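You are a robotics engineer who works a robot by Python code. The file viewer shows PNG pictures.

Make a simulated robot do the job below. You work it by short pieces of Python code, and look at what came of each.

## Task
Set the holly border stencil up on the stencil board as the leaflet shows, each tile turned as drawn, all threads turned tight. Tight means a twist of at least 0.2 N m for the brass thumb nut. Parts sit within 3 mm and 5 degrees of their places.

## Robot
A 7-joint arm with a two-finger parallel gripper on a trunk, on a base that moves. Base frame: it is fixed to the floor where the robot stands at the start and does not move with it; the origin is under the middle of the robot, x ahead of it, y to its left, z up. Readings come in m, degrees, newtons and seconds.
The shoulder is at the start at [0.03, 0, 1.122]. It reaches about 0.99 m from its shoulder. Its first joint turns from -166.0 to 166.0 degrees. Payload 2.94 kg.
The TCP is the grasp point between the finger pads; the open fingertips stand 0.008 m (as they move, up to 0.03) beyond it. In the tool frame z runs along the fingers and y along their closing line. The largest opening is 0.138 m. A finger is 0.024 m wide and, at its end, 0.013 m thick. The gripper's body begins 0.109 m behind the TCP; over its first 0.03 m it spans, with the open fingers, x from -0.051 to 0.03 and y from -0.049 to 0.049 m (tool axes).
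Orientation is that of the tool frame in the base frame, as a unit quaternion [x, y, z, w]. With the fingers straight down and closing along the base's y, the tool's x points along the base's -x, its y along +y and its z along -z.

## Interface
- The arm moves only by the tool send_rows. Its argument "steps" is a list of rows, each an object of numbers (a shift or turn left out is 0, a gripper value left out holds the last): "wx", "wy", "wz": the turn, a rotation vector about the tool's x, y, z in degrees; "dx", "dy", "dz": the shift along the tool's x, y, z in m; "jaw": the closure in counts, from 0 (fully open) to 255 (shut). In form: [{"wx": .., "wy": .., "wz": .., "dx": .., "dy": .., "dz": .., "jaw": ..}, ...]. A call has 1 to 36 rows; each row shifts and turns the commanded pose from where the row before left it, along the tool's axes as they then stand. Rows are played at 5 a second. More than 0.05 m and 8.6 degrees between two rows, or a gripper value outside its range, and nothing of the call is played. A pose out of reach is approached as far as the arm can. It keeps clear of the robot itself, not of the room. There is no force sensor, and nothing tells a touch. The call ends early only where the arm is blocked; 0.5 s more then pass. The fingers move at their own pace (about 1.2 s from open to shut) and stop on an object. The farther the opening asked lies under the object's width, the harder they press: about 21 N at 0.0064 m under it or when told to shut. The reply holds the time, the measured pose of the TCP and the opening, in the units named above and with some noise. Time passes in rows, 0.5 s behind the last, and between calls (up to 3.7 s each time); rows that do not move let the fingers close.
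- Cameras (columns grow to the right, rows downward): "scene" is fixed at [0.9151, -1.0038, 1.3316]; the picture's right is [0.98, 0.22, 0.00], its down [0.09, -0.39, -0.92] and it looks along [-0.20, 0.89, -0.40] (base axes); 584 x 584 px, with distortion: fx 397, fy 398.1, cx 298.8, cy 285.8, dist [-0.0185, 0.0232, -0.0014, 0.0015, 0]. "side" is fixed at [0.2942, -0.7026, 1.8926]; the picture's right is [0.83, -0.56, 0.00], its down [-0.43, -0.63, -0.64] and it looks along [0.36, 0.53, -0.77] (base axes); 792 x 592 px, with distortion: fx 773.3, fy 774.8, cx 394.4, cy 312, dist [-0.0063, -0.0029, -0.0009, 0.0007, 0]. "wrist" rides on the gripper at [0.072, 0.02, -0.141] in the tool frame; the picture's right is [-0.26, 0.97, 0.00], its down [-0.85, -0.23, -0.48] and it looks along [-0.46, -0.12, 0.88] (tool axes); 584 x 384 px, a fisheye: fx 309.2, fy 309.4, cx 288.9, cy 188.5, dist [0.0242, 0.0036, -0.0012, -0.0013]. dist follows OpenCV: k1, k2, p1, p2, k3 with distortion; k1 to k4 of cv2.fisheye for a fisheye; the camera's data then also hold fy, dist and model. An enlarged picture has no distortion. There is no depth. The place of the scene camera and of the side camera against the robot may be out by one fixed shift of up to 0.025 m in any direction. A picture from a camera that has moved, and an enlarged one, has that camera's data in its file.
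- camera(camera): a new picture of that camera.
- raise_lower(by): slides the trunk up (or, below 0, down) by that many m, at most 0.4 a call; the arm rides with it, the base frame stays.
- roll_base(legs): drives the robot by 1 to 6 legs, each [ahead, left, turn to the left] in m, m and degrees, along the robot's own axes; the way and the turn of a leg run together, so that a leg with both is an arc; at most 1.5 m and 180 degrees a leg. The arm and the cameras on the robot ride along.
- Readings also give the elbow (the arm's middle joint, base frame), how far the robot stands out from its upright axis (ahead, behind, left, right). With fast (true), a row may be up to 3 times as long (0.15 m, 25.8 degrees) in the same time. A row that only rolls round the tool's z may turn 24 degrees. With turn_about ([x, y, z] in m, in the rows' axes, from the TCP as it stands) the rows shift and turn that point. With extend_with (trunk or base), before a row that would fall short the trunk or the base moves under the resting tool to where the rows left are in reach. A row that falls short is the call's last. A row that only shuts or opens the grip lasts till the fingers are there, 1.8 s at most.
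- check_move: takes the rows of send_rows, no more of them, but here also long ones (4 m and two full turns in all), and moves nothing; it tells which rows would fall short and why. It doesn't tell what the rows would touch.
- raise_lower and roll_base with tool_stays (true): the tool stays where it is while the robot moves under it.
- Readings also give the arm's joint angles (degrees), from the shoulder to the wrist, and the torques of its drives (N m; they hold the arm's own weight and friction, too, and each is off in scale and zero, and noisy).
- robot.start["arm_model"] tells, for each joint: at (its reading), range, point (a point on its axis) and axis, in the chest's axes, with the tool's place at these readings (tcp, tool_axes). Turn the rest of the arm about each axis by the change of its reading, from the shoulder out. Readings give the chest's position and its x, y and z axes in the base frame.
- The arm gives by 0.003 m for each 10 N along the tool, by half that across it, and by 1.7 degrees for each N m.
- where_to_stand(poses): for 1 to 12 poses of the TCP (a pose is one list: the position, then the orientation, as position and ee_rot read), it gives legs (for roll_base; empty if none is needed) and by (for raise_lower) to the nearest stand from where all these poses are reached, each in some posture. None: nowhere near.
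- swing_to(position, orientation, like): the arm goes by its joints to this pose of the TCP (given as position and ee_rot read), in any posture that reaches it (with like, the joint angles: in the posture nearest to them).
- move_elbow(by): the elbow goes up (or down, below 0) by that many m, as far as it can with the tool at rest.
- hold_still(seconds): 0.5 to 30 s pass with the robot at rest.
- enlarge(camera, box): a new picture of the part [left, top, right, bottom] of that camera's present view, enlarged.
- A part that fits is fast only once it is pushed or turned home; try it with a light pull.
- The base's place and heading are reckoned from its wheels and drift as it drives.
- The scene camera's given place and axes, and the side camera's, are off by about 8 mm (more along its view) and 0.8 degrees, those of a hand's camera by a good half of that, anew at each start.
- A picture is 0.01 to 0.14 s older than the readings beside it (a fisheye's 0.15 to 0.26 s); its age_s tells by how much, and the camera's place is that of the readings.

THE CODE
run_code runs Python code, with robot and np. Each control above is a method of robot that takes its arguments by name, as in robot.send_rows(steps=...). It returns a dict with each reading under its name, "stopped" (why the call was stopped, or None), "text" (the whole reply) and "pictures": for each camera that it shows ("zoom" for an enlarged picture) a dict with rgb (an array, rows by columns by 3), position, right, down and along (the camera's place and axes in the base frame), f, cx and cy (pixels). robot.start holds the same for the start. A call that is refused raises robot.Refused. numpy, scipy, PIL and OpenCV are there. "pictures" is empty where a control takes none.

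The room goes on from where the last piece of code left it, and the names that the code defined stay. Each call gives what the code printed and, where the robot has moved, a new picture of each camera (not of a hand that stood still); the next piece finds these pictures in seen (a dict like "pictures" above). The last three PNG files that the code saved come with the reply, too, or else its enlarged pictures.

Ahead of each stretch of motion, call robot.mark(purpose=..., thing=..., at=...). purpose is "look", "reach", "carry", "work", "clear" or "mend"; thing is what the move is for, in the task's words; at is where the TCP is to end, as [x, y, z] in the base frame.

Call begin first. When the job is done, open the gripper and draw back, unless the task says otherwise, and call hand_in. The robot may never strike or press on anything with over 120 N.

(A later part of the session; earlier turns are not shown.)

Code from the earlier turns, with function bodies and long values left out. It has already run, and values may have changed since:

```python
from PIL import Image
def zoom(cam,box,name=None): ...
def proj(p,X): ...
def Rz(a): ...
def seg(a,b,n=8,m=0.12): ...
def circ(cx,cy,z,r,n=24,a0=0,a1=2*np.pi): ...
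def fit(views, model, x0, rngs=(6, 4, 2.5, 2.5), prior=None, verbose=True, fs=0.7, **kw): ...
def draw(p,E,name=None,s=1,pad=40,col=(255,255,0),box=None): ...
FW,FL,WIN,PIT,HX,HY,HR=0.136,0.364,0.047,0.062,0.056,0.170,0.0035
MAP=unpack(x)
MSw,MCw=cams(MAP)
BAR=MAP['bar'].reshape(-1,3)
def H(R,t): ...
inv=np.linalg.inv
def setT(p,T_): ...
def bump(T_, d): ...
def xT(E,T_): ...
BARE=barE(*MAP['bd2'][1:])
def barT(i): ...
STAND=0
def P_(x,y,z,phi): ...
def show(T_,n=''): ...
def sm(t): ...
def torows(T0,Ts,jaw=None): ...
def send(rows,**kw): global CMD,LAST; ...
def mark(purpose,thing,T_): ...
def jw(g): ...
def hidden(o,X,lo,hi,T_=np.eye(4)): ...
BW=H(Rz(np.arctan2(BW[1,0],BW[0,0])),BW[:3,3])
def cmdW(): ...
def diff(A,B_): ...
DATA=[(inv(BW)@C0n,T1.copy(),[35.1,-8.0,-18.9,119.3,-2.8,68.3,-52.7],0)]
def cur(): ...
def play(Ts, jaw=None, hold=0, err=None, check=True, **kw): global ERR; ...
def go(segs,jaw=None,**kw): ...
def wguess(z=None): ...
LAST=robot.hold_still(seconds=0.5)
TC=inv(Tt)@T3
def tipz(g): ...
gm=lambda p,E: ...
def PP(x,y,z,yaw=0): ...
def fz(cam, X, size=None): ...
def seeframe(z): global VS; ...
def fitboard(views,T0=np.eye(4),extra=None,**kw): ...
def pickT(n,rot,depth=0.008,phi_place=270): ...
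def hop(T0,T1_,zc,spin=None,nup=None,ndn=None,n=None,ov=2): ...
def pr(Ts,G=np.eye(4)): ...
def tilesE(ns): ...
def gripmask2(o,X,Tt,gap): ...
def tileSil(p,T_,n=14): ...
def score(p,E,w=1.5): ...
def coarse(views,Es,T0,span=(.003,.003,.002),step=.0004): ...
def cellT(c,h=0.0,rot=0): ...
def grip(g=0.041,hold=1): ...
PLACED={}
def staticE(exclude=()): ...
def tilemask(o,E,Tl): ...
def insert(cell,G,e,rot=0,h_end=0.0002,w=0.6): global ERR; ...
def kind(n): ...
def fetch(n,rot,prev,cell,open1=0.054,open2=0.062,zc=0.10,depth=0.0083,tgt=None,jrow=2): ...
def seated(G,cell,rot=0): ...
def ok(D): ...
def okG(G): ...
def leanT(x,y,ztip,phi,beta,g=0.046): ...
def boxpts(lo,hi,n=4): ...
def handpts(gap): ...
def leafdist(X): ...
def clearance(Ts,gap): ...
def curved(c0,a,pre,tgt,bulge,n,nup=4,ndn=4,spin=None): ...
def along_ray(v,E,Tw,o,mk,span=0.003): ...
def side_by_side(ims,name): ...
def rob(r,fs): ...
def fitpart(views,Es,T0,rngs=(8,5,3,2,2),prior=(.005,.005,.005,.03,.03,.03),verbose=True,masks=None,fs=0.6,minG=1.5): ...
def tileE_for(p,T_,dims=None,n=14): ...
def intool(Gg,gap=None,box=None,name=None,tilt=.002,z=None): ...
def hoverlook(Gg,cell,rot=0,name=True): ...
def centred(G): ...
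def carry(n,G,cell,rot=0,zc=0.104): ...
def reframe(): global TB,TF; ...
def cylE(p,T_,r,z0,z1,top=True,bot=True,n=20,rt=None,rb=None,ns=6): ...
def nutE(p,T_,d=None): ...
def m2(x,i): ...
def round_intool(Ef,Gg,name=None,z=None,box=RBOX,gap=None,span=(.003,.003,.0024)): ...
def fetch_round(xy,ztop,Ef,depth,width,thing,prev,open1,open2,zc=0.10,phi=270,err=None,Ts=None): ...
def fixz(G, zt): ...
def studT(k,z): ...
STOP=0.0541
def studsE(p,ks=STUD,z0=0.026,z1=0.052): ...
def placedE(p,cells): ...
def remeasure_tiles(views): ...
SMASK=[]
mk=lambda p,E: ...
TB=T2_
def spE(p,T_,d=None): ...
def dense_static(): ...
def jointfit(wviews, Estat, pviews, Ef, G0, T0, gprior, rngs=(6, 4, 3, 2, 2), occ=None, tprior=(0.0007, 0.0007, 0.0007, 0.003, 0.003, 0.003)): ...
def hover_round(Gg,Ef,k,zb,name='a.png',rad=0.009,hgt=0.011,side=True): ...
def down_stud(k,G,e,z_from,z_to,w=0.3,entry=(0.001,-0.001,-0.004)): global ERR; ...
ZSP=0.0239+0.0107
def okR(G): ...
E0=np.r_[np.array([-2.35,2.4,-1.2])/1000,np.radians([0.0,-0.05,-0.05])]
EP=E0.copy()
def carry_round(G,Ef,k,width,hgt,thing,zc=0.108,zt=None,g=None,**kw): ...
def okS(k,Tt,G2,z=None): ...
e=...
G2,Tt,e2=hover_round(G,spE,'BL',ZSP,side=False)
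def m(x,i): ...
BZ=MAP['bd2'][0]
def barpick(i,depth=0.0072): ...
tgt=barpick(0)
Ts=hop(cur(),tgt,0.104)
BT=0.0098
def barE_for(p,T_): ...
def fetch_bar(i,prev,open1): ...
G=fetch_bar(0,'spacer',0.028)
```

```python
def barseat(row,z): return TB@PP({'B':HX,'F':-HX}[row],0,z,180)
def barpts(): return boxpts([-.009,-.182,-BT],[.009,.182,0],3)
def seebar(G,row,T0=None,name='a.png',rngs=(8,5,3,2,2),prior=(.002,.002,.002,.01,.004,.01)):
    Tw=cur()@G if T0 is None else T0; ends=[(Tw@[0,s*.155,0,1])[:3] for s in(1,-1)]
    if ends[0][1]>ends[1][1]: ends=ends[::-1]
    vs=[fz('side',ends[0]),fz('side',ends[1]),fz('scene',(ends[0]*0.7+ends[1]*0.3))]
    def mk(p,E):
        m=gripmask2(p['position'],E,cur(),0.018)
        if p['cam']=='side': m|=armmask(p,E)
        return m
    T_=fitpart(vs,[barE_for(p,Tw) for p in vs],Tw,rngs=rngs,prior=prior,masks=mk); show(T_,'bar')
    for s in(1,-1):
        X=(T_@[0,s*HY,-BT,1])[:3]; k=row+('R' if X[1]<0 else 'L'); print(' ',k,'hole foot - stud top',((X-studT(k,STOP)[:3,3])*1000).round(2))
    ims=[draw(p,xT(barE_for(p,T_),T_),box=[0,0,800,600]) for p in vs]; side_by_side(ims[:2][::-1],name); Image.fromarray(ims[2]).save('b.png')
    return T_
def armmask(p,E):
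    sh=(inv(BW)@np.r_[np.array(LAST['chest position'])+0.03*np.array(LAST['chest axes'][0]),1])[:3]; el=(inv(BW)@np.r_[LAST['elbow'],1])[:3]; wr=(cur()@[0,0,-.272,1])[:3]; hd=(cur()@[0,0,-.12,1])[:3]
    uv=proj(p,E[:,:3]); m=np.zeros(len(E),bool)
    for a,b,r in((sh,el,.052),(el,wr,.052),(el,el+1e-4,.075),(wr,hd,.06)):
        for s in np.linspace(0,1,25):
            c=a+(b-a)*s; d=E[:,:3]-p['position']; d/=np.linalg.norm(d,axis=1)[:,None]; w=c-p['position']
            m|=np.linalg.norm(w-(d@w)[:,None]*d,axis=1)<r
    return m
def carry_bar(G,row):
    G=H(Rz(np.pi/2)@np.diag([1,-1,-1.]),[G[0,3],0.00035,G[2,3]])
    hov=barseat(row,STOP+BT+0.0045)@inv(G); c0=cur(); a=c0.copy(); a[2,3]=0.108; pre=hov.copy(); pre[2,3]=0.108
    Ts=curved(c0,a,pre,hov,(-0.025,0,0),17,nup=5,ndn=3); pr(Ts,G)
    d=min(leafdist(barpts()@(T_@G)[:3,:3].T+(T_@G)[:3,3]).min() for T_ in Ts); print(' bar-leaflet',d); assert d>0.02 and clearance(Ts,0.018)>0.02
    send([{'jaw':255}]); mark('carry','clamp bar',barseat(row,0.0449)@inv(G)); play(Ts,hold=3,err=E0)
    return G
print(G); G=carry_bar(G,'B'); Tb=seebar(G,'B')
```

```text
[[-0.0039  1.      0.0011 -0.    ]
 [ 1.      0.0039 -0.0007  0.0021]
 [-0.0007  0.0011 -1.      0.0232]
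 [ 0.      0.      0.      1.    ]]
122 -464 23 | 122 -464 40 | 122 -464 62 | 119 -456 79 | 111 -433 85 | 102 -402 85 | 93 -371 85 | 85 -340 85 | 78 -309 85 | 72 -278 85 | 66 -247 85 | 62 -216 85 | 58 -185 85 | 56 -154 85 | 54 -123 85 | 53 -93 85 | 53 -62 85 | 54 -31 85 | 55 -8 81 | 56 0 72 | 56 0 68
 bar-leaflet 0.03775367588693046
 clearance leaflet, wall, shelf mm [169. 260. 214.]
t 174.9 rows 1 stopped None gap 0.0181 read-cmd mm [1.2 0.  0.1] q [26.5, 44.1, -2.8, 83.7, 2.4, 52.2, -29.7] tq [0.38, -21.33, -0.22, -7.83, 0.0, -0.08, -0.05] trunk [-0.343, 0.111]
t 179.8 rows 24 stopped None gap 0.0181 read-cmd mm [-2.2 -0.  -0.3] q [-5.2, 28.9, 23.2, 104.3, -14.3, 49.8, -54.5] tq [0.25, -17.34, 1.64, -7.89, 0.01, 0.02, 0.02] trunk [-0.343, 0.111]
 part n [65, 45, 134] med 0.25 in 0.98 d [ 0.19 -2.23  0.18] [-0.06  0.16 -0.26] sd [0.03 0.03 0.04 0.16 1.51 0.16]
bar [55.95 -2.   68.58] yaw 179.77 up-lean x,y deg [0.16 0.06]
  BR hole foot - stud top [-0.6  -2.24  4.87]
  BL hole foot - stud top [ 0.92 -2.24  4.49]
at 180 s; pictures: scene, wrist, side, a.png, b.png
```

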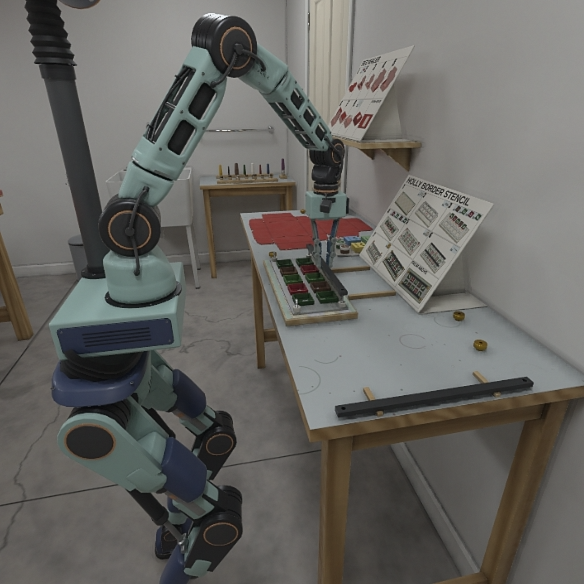

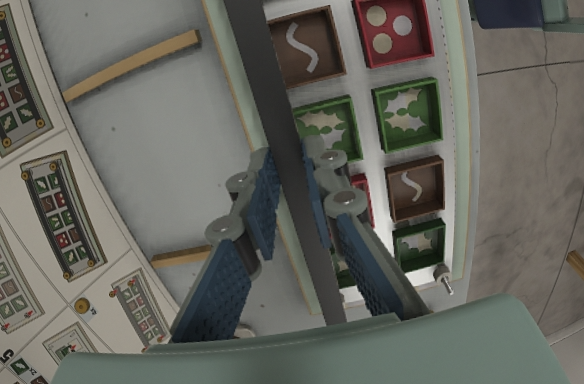

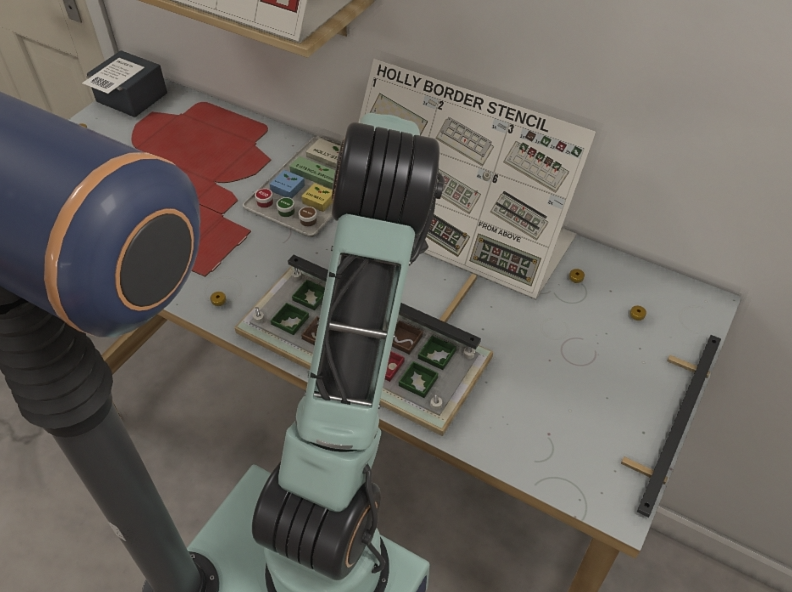

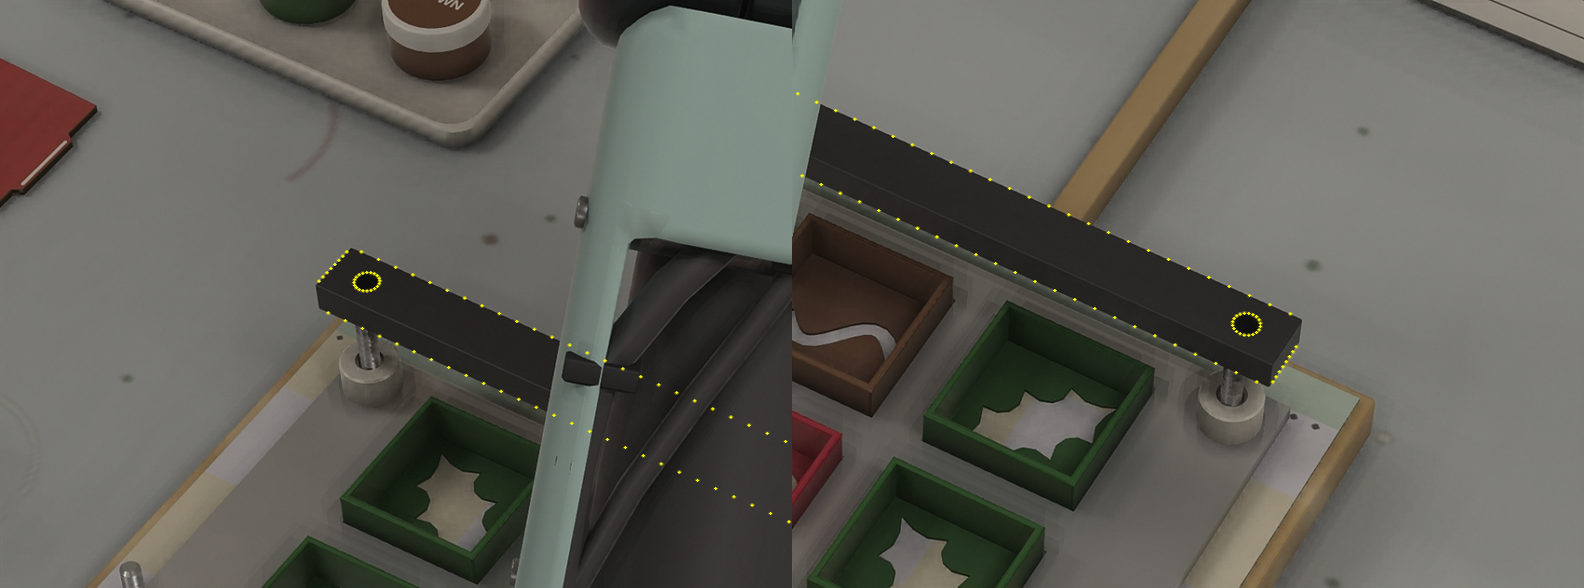

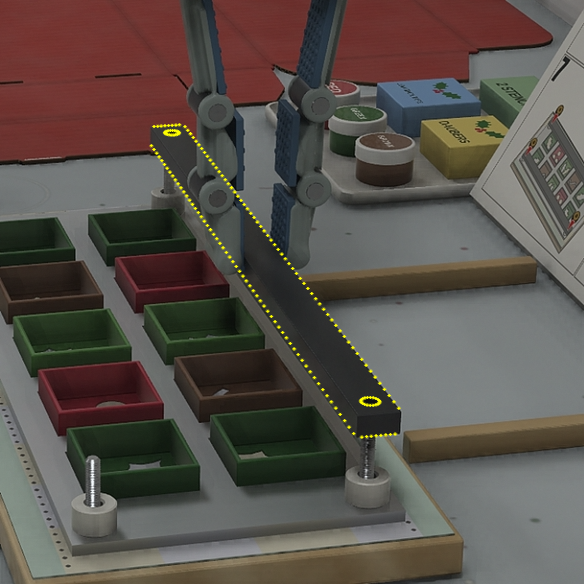

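```python
def toolsee(held=None,boxes=([170,0,470,200],[330,100,560,300]),gap=None):
    T0=cur(); zs=[zoom('wrist',b) for b in boxes]; p0=setT(zs[0],T0@TC); o=p0['position']
    E1=dense_static(); E1=E1[~tilemask(o,E1,list(PLACED.values()))]
    E2=np.vstack([xT((lambda e:e[e[:,2]>-0.003])(tileE_for(p0,T_,n=8)),T_) for T_ in PLACED.values()])
    E=np.vstack([E1,E2]); m=gripmask2(o,E,T0,gap or LAST['finger_gap'])
    for lo,hi,T_ in SMASK+([held] if held else []): m|=hidden(o,E,lo,hi,T_)
    Tt,_=jointfit(zs,E[~m],[],None,np.eye(4),T0,np.ones(6)*1e-4,rngs=(8,5,3,2))
    e=diff(Tt,cmdW()); DATA.append((cmdW(),Tt@TC,LAST['joint angles'],STAND)); print(' seen-cmd',(e[:3]*1000).round(2),np.degrees(e[3:]).round(2))
    return Tt,e
BARBOX=([-.0105,-.184,-.011],[.0105,.184,.001])
Tt,e=toolsee((*BARBOX,Tb)); G=inv(Tt)@Tb; show(G,'bar in tool')
```

```text
joint n [315, 174] med [0.2, 0.2] tool d [ 0.04 -1.42  0.19] [ 0.   -0.04 -0.22] G d [0. 0. 0.] [0. 0. 0.]
 seen-cmd [-2.31  0.98 -1.01] [ 0.   -0.09 -0.27]
bar in tool [ 0.77  0.22 23.18] yaw 90.03 up-lean x,y deg [0.07 0.2 ]
at 180 s; pictures: 428_zoom.png, 429_zoom.png
```

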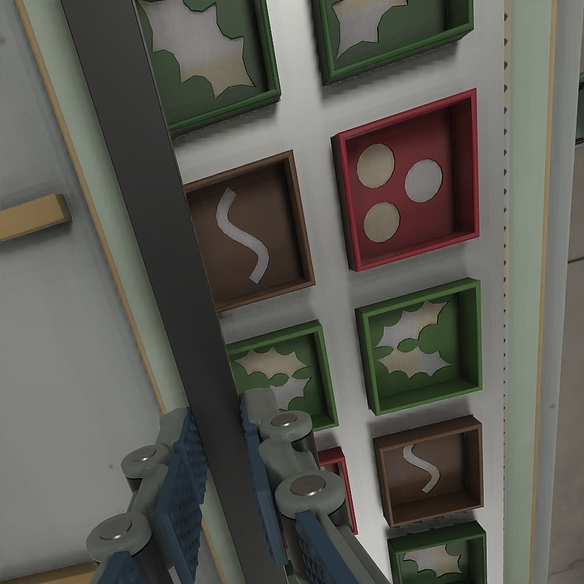

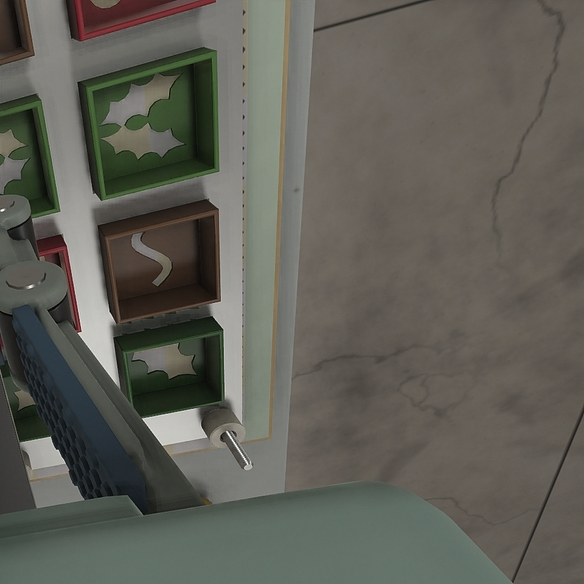

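```python
E0=np.r_[np.array([-2.4,1.4,-1.3])/1000,np.radians([0.0,-0.1,-0.14])]; ERR=E0.copy()
r=play([barseat('B',STOP+BT+h_)@inv(G) for h_ in(0.003,0.0016)],hold=2)
Tb=seebar(G,'B',rngs=(5,3,2,2)); Tt,e=toolsee((*BARBOX,Tb)); show(inv(Tt)@Tb,'bar in tool')
```

```text
t 180.7 rows 4 stopped None gap 0.0181 read-cmd mm [-1.3  0.   0.8] q [-5.6, 29.2, 23.2, 104.2, -14.6, 49.6, -54.5] tq [0.66, -17.15, 2.1, -7.91, 0.09, -0.08, -0.01] trunk [-0.343, 0.111]
 part n [67, 43, 135] med 0.26 in 0.92 d [-0.44  0.66  0.96] [-0.08  0.13  0.25] sd [0.03 0.03 0.04 0.16 1.52 0.16]
bar [55.33  0.89 66.46] yaw -179.72 up-lean x,y deg [0.13 0.08]
  BR hole foot - stud top [0.29 0.65 2.81]
  BL hole foot - stud top [-1.2   0.65  2.32]
 joint n [310, 169] med [0.18, 0.16] tool d [-0.36  0.39  1.09] [0.05 0.13 0.17] G d [0. 0. 0.] [0. 0. 0.]
 seen-cmd [-2.76  1.79 -0.21] [0.05 0.03 0.03]
bar in tool [ 0.52  0.24 23.3 ] yaw 89.96 up-lean x,y deg [0.19 0.2 ]
at 181 s; pictures: scene, wrist, side, a.png, b.png
```

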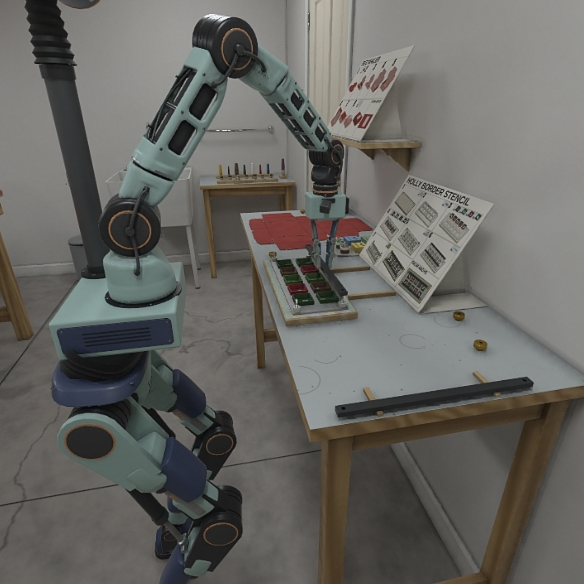

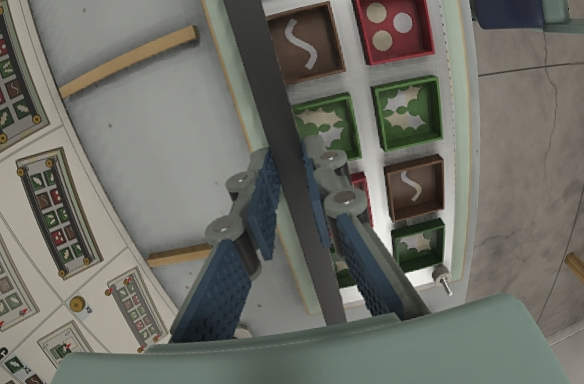

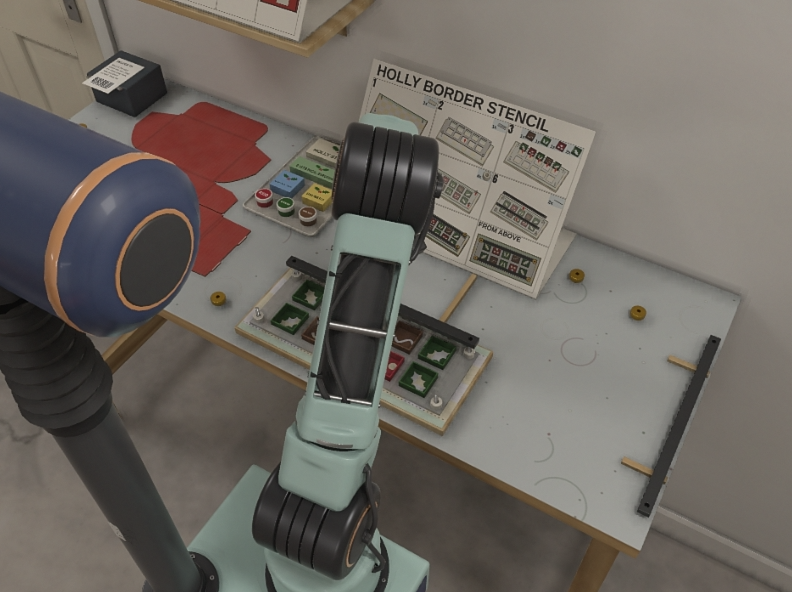

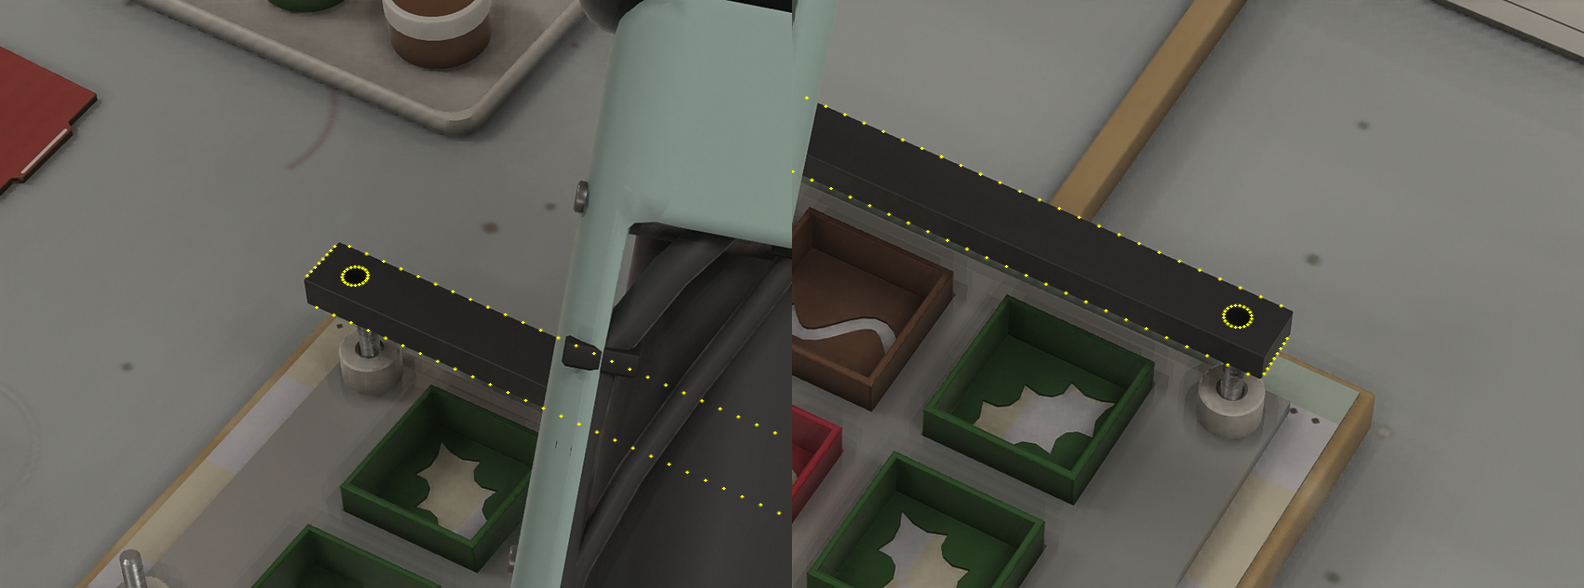

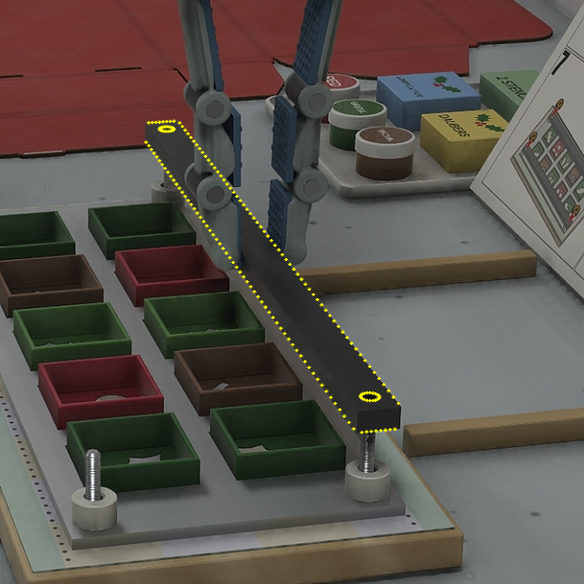

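```python
G2=inv(Tt)@Tb; G=bump(G,diff(G2,G)*0.5)
E0=np.r_[np.array([-2.5,1.5,-0.9])/1000,np.radians([0.02,-0.05,-0.08])]; ERR=E0.copy()
r=play([barseat('B',STOP+BT+h_)@inv(G) for h_ in(0.0012,0.0,-0.0013,-0.003,-0.005)],hold=2)
Tb=seebar(G,'B',rngs=(8,5,3,2,2))
```

```text
t 182.2 rows 7 stopped None gap 0.0181 read-cmd mm [-1.2 -0.6  0.6] q [-5.7, 29.8, 23.0, 104.5, -14.9, 48.6, -54.2] tq [0.65, -17.63, 1.8, -7.37, 0.04, 0.02, -0.11] trunk [-0.343, 0.111]
 part n [67, 44, 134] med 0.24 in 0.98 d [-0.05  0.14  0.48] [-0.07  0.13  0.21] sd [0.03 0.03 0.04 0.17 1.52 0.16]
bar [55.72  0.37 59.38] yaw -179.76 up-lean x,y deg [0.13 0.07]
  BR hole foot - stud top [ 0.55  0.13 -4.32]
  BL hole foot - stud top [-0.69  0.13 -4.71]
at 182 s; pictures: scene, wrist, side, a.png, b.png
```

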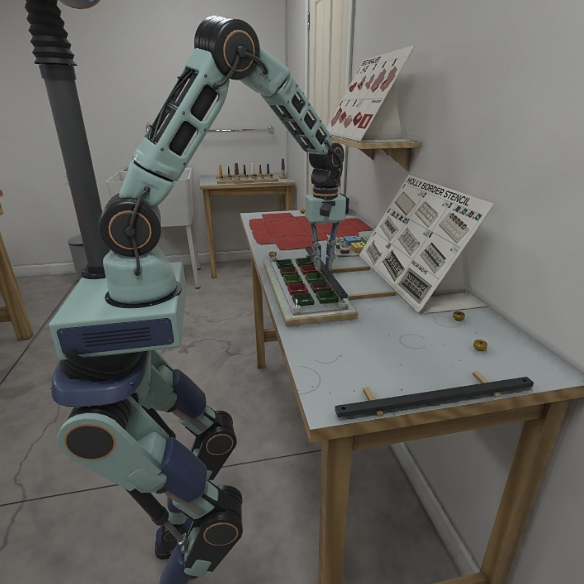

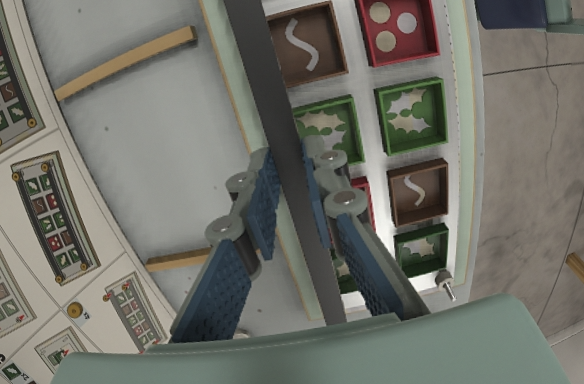

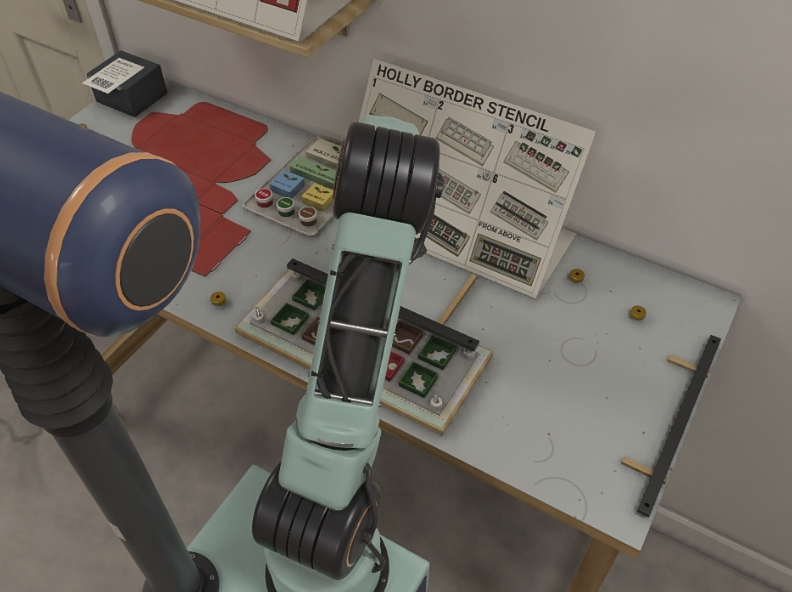

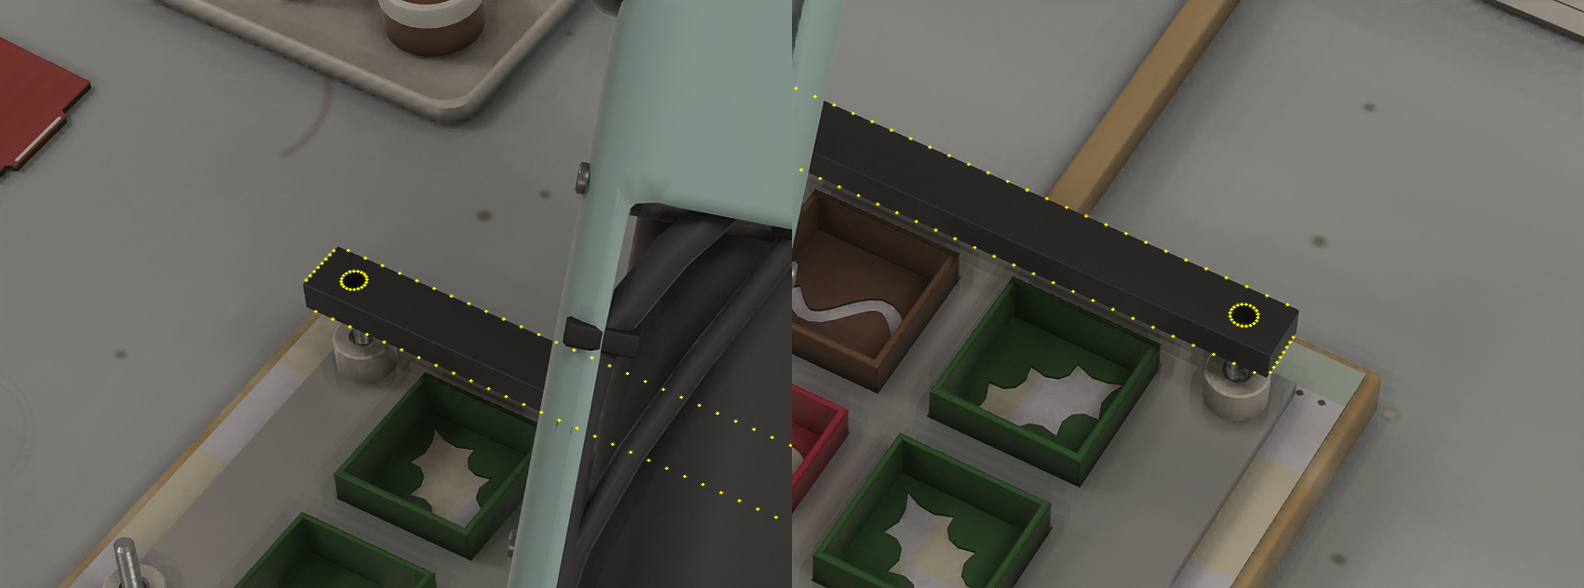

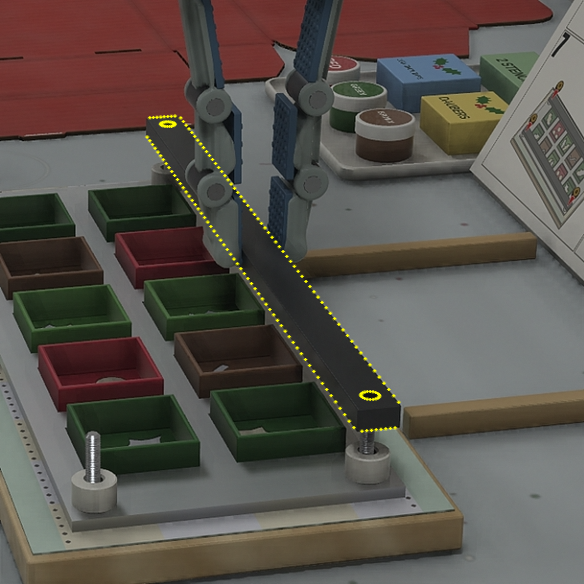

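```python
ERR=E0+np.r_[0,0.0001,0.0003,0,0,np.radians(0.1)]
r=go([(barseat('B',0.0349+BT+0.0002)@inv(G),4,0)],hold=2)
Tb=seebar(G,'B',rngs=(6,4,3,2,2))
```

```text
t 183.5 rows 6 stopped None gap 0.0181 read-cmd mm [-1.4  0.1  1.4] q [-6.1, 31.2, 22.4, 105.0, -15.6, 46.9, -53.7] tq [0.24, -17.27, 1.61, -7.26, 0.08, -0.06, -0.01] trunk [-0.343, 0.111]
 part n [65, 40, 130] med 0.23 in 0.89 d [-0.04 -0.18  0.86] [-0.08  0.09  0.24] sd [0.04 0.04 0.05 0.18 1.53 0.17]
bar [55.73  0.04 45.76] yaw -179.73 up-lean x,y deg [0.09 0.08]
  BR hole foot - stud top [  0.66  -0.19 -17.9 ]
  BL hole foot - stud top [ -0.77  -0.2  -18.37]
at 184 s; pictures: scene, wrist, side, a.png, b.png
```

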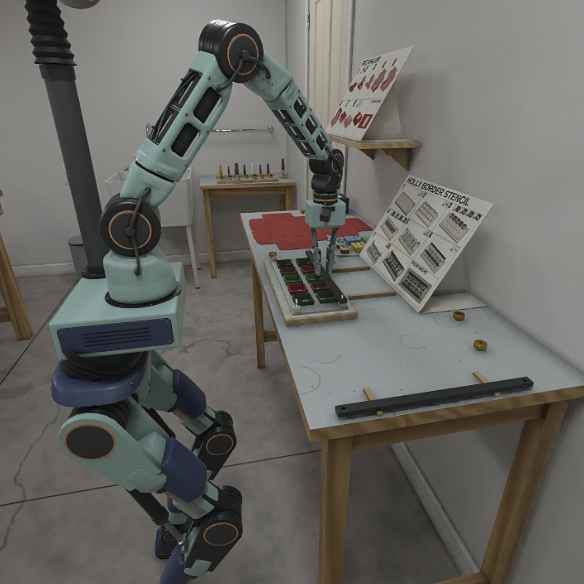

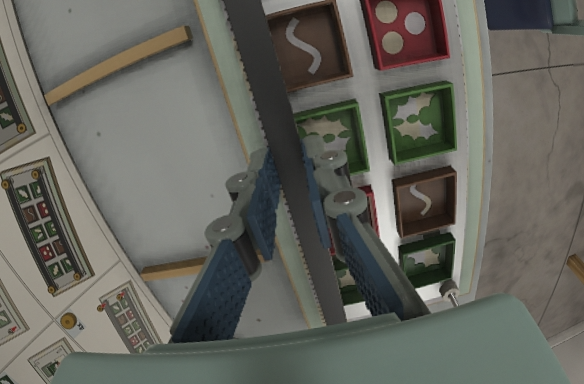

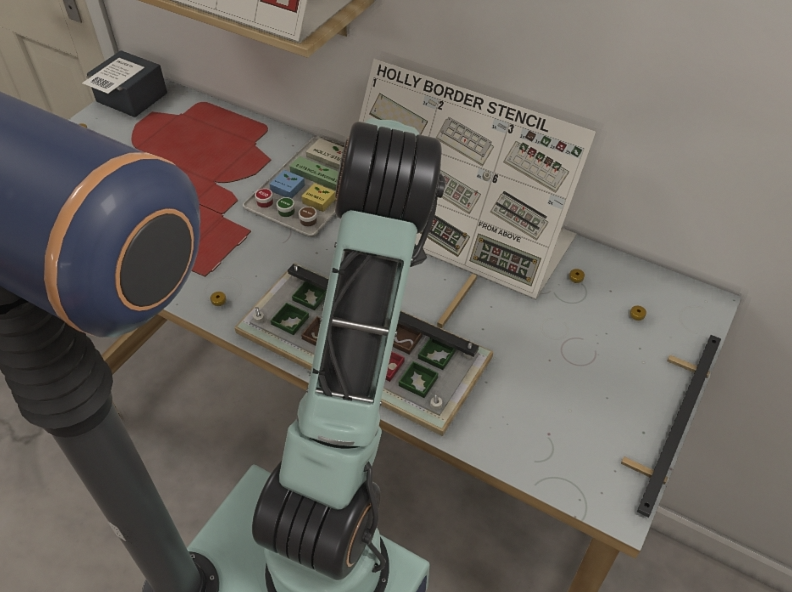

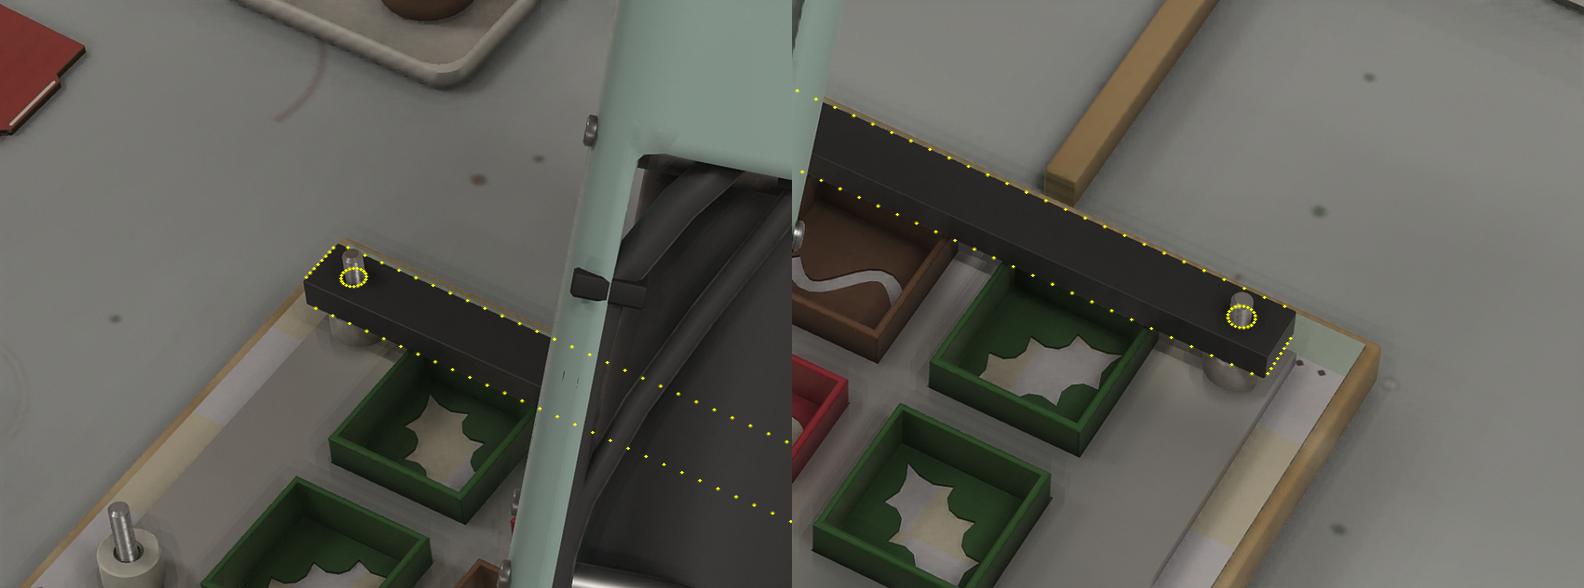

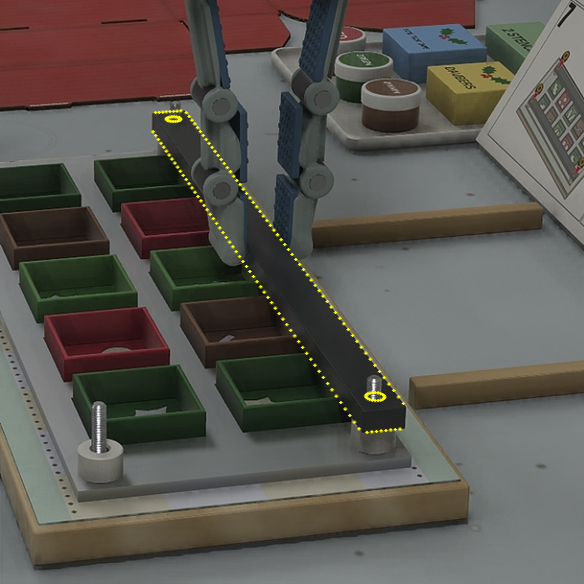

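```python
EP=np.r_[np.array([-1.8,0.7,-0.7])/1000,np.radians([0,0,0.0])]
G=fetch_bar(1,'clamp bar',0.028)
TBB=seebar(None,'B',T0=bump(Tb,np.r_[0,0,-0.0007,0,0,0]),name='c.png',rngs=(5,3,2,2))
SMASK.append((*BARBOX,TBB))
if abs(G[1,3])<0.003 and abs(G[2,3]-0.0226)<0.002:
    E0=np.r_[np.array([-2.4,1.5,-0.6])/1000,np.radians([0.02,-0.05,0.0])]
    G=carry_bar(G,'F'); Tb=seebar(G,'F'); Tt,e=toolsee((*BARBOX,Tb),boxes=([130,0,430,200],[60,100,290,300])); show(inv(Tt)@Tb,'bar in tool')
```

```text
clearance leaflet, wall, shelf mm [144. 259. 214.]
t 184.1 rows 1 stopped None gap 0.0282 read-cmd mm [-1.3 -0.1  1. ] q [-6.3, 31.0, 22.2, 105.3, -15.8, 46.5, -53.2] tq [0.47, -17.68, 1.92, -7.05, 0.13, 0.04, -0.07] trunk [-0.343, 0.111]
t 188.4 rows 21 stopped None gap 0.0282 read-cmd mm [ 0.3 -0.3  1.4] q [29.8, 47.1, -3.3, 77.9, 2.8, 55.3, -33.6] tq [0.27, -21.41, -0.53, -8.33, -0.01, -0.12, 0.0] trunk [-0.343, 0.111]
 joint n [49, 22] med [0.11, 0.18] tool d [-0.   -0.13  0.31] [0.02 0.02 0.15] G d [0. 0. 0.] [0. 0. 0.]
bar in tool [-0.01  0.12 22.92] yaw 90.15 up-lean x,y deg [-0.02 -0.02]
wanted [-0.    0.   22.62] yaw 90.00 up-lean x,y deg [-0. -0.]
 part n [25, 79, 171] med 0.13 in 0.91 d [ 0.3  -0.17 -0.07] [ 0.09  0.06 -0.3 ] sd [0.04 0.07 0.06 0.19 1.53 0.18]
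bar [56.03 -0.13 45.  ] yaw 179.97 up-lean x,y deg [ 0.15 -0.01]
  BR hole foot - stud top [  0.06  -0.35 -18.92]
  BL hole foot - stud top [  0.42  -0.35 -18.88]
122 -506 23 | 122 -506 40 | 122 -506 63 | 117 -497 79 | 104 -472 85 | 87 -438 85 | 70 -404 85 | 55 -371 85 | 40 -337 85 | 27 -303 85 | 14 -270 85 | 2 -236 85 | -9 -202 85 | -19 -168 85 | -28 -135 85 | -37 -101 85 | -44 -67 85 | -51 -34 85 | -55 -8 81 | -56 0 72 | -56 0 68
 bar-leaflet 0.07942672981044227
 clearance leaflet, wall, shelf mm [223. 260. 293.]
t 189.2 rows 1 stopped None gap 0.0178 read-cmd mm [ 0.4 -0.3  1.1] q [29.8, 47.1, -3.2, 77.8, 2.8, 55.3, -33.6] tq [0.57, -22.37, -0.38, -8.29, 0.04, 0.0, -0.04] trunk [-0.343, 0.111]
t 194.1 rows 24 stopped None gap 0.0178 read-cmd mm [-3.4  0.3  1.2] q [-6.2, 16.3, 27.4, 124.1, -11.3, 42.1, -48.8] tq [0.63, -12.32, 0.85, -7.17, 0.01, -0.03, 0.02] trunk [-0.343, 0.111]
 part n [61, 46, 103] med 0.26 in 0.98 d [-0.52  0.07  0.16] [-0.07  0.06 -0.16] sd [0.03 0.04 0.06 0.22 1.54 0.17]
bar [-56.75   0.23  68.56] yaw 179.87 up-lean x,y deg [0.06 0.07]
  FR hole foot - stud top [-1.01  0.05  4.88]
  FL hole foot - stud top [-0.04  0.05  4.45]
 joint n [176, 63] med [0.16, 0.18] tool d [-0.6   0.03  0.23] [-0.05  0.03  0.05] G d [0. 0. 0.] [0. 0. 0.]
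 seen-cmd [-3.    1.53 -0.37] [-0.03 -0.02  0.05]
bar in tool [-0.07  0.25 22.99] yaw 90.21 up-lean x,y deg [0.02 0.03]
at 194 s; pictures: scene, wrist, side, c.png, a.png, b.png
```

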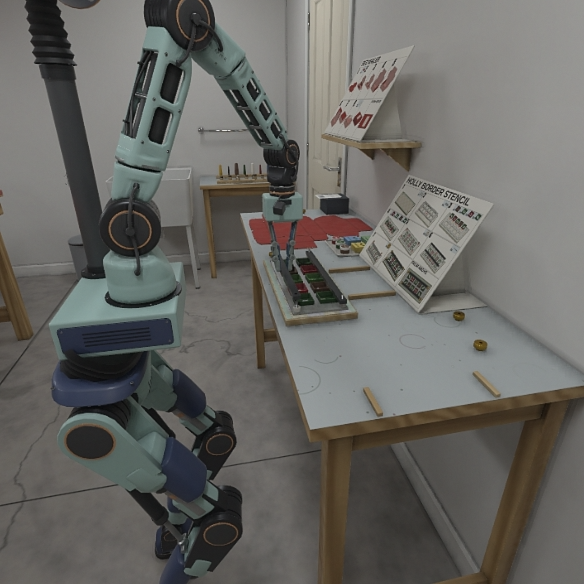

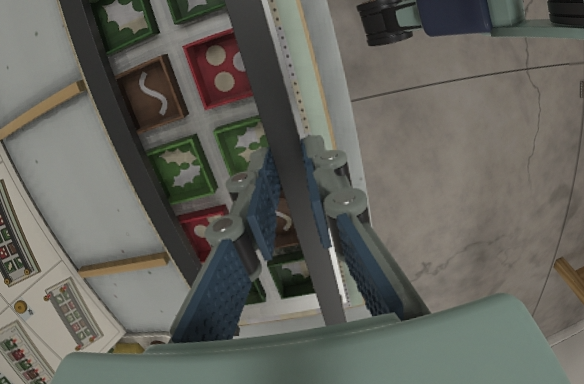

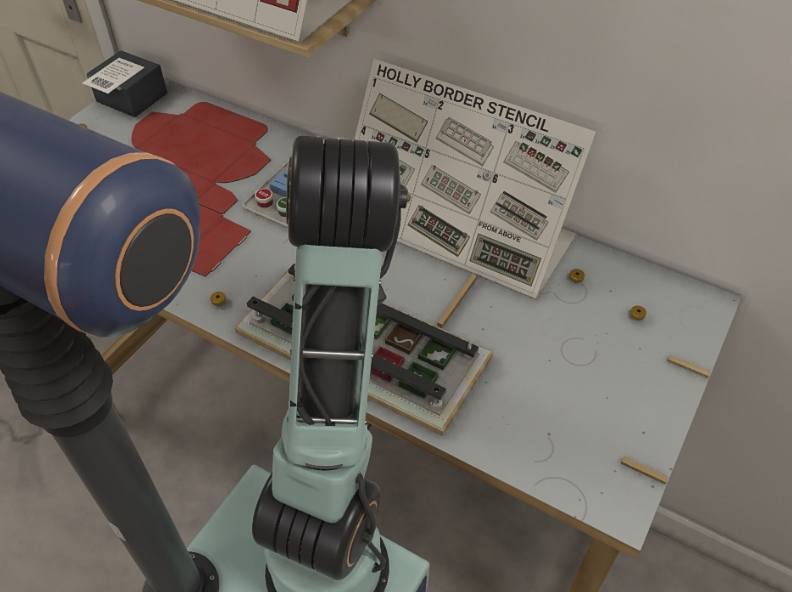

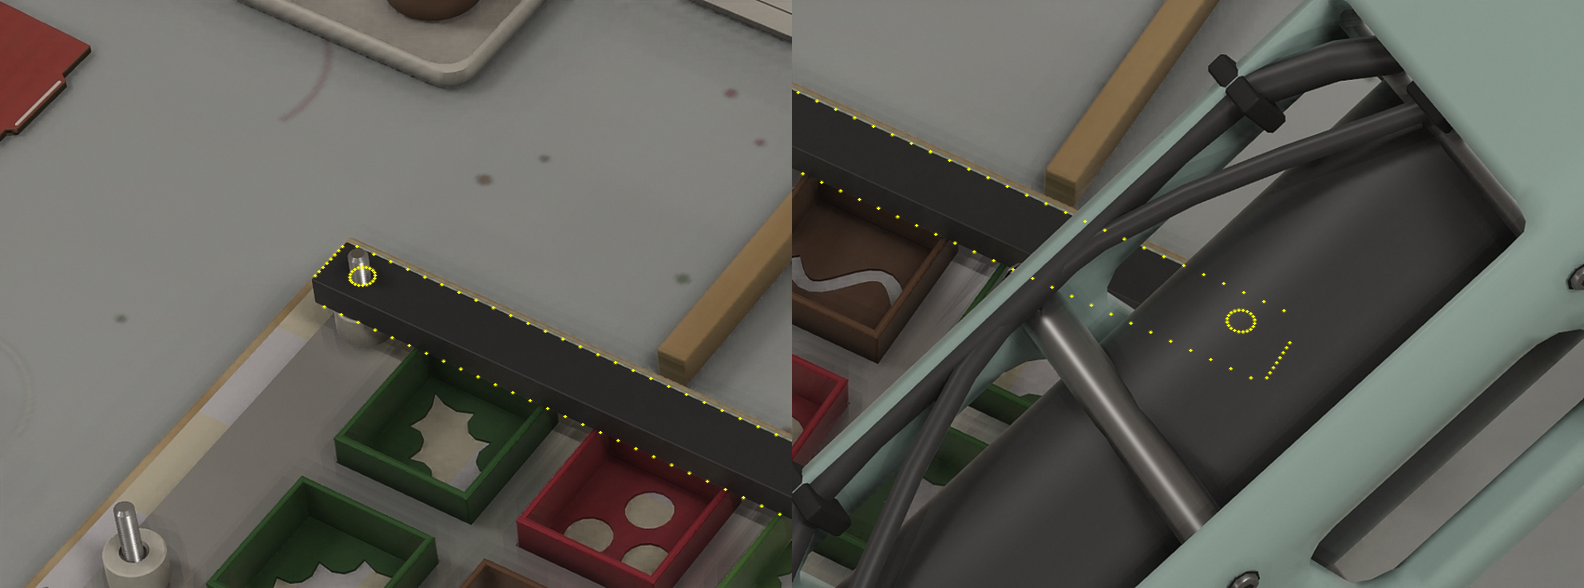

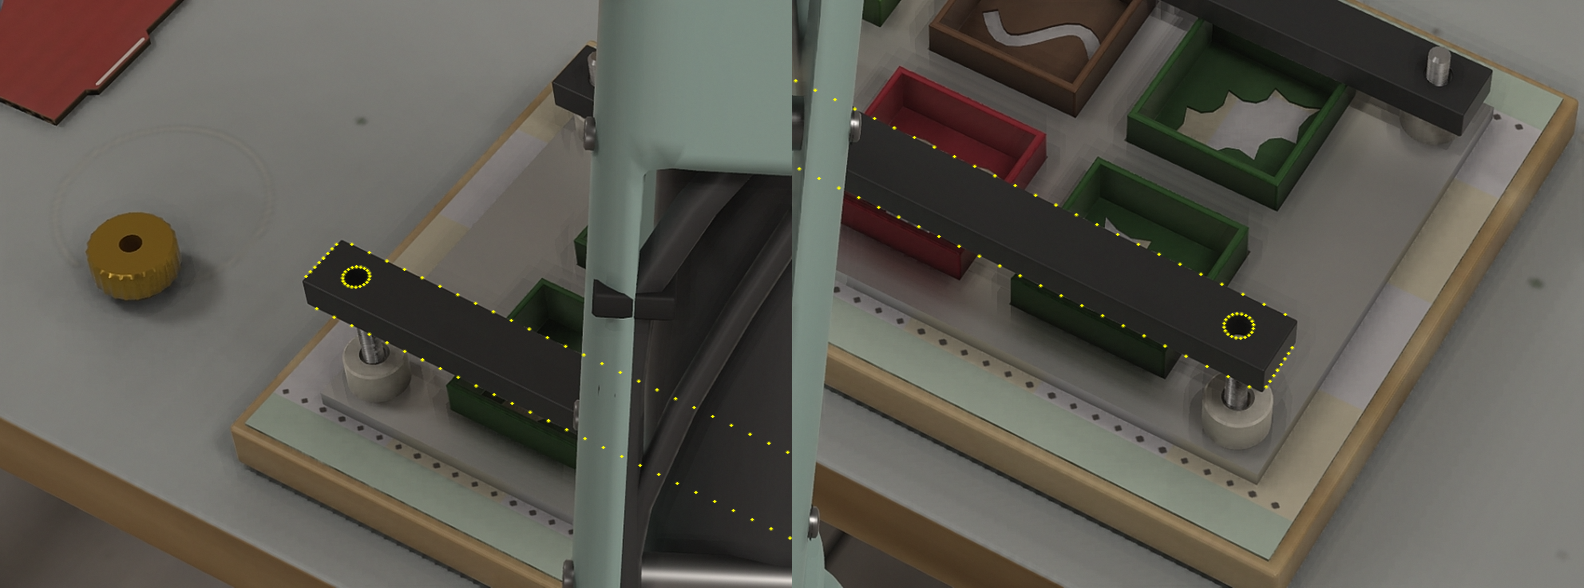

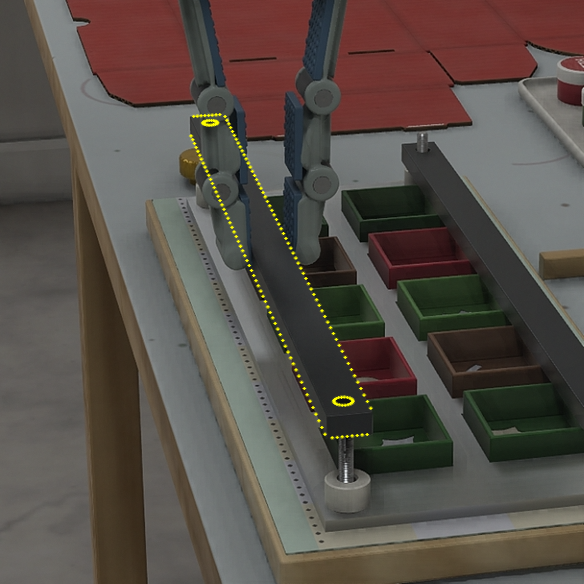

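```python
G2=inv(Tt)@Tb; G=bump(G,diff(G2,G)*0.6)
ERR=np.r_[np.array([-2.65,1.5,-0.5])/1000,np.radians([0.0,-0.05,0.0])]
r=play([barseat('F',STOP+BT+h_)@inv(G) for h_ in(0.003,0.0012,0.0,-0.0013,-0.003,-0.005)],hold=2)
Tb=seebar(G,'F',rngs=(8,5,3,2,2))
feet=[(Tb@[0,s*HY,-BT,1])[2] for s in(1,-1)]
if max(feet)<STOP-0.003:
    r=go([(barseat('F',0.0450)@inv(G),4,0)],hold=2)
    Tb=seebar(G,'F',rngs=(6,4,3,2,2))
```

```text
t 195.8 rows 8 stopped None gap 0.0178 read-cmd mm [-1.6 -0.5  0.4] q [-6.7, 17.7, 26.8, 124.4, -12.3, 40.6, -48.1] tq [0.24, -12.9, 0.94, -6.91, 0.06, 0.05, -0.02] trunk [-0.343, 0.111]
 part n [61, 48, 103] med 0.3 in 0.97 d [ 0.79 -0.17 -0.45] [-0.09  0.03 -0.12] sd [0.04 0.04 0.06 0.23 1.55 0.18]
bar [-55.45  -0.01  58.45] yaw 179.91 up-lean x,y deg [0.03 0.09]
  FR hole foot - stud top [ 0.43 -0.19 -5.19]
  FL hole foot - stud top [ 1.13 -0.19 -5.72]
t 197.1 rows 6 stopped None gap 0.0178 read-cmd mm [-1.4 -0.7  0.2] q [-7.5, 19.3, 26.1, 125.0, -13.7, 38.5, -46.7] tq [0.75, -11.98, 1.21, -6.78, -0.01, 0.05, -0.06] trunk [-0.343, 0.111]
 part n [58, 46, 102] med 0.27 in 0.89 d [-0.05  0.13 -0.15] [-0.07 -0.   -0.15] sd [0.04 0.04 0.06 0.22 1.54 0.18]
bar [-56.28   0.29  44.85] yaw 179.88 up-lean x,y deg [-0.    0.07]
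  FR hole foot - stud top [ -0.49   0.12 -18.84]
  FL hole foot - stud top [  0.4    0.12 -19.25]
at 197 s; pictures: scene, wrist, side, a.png, b.png
```

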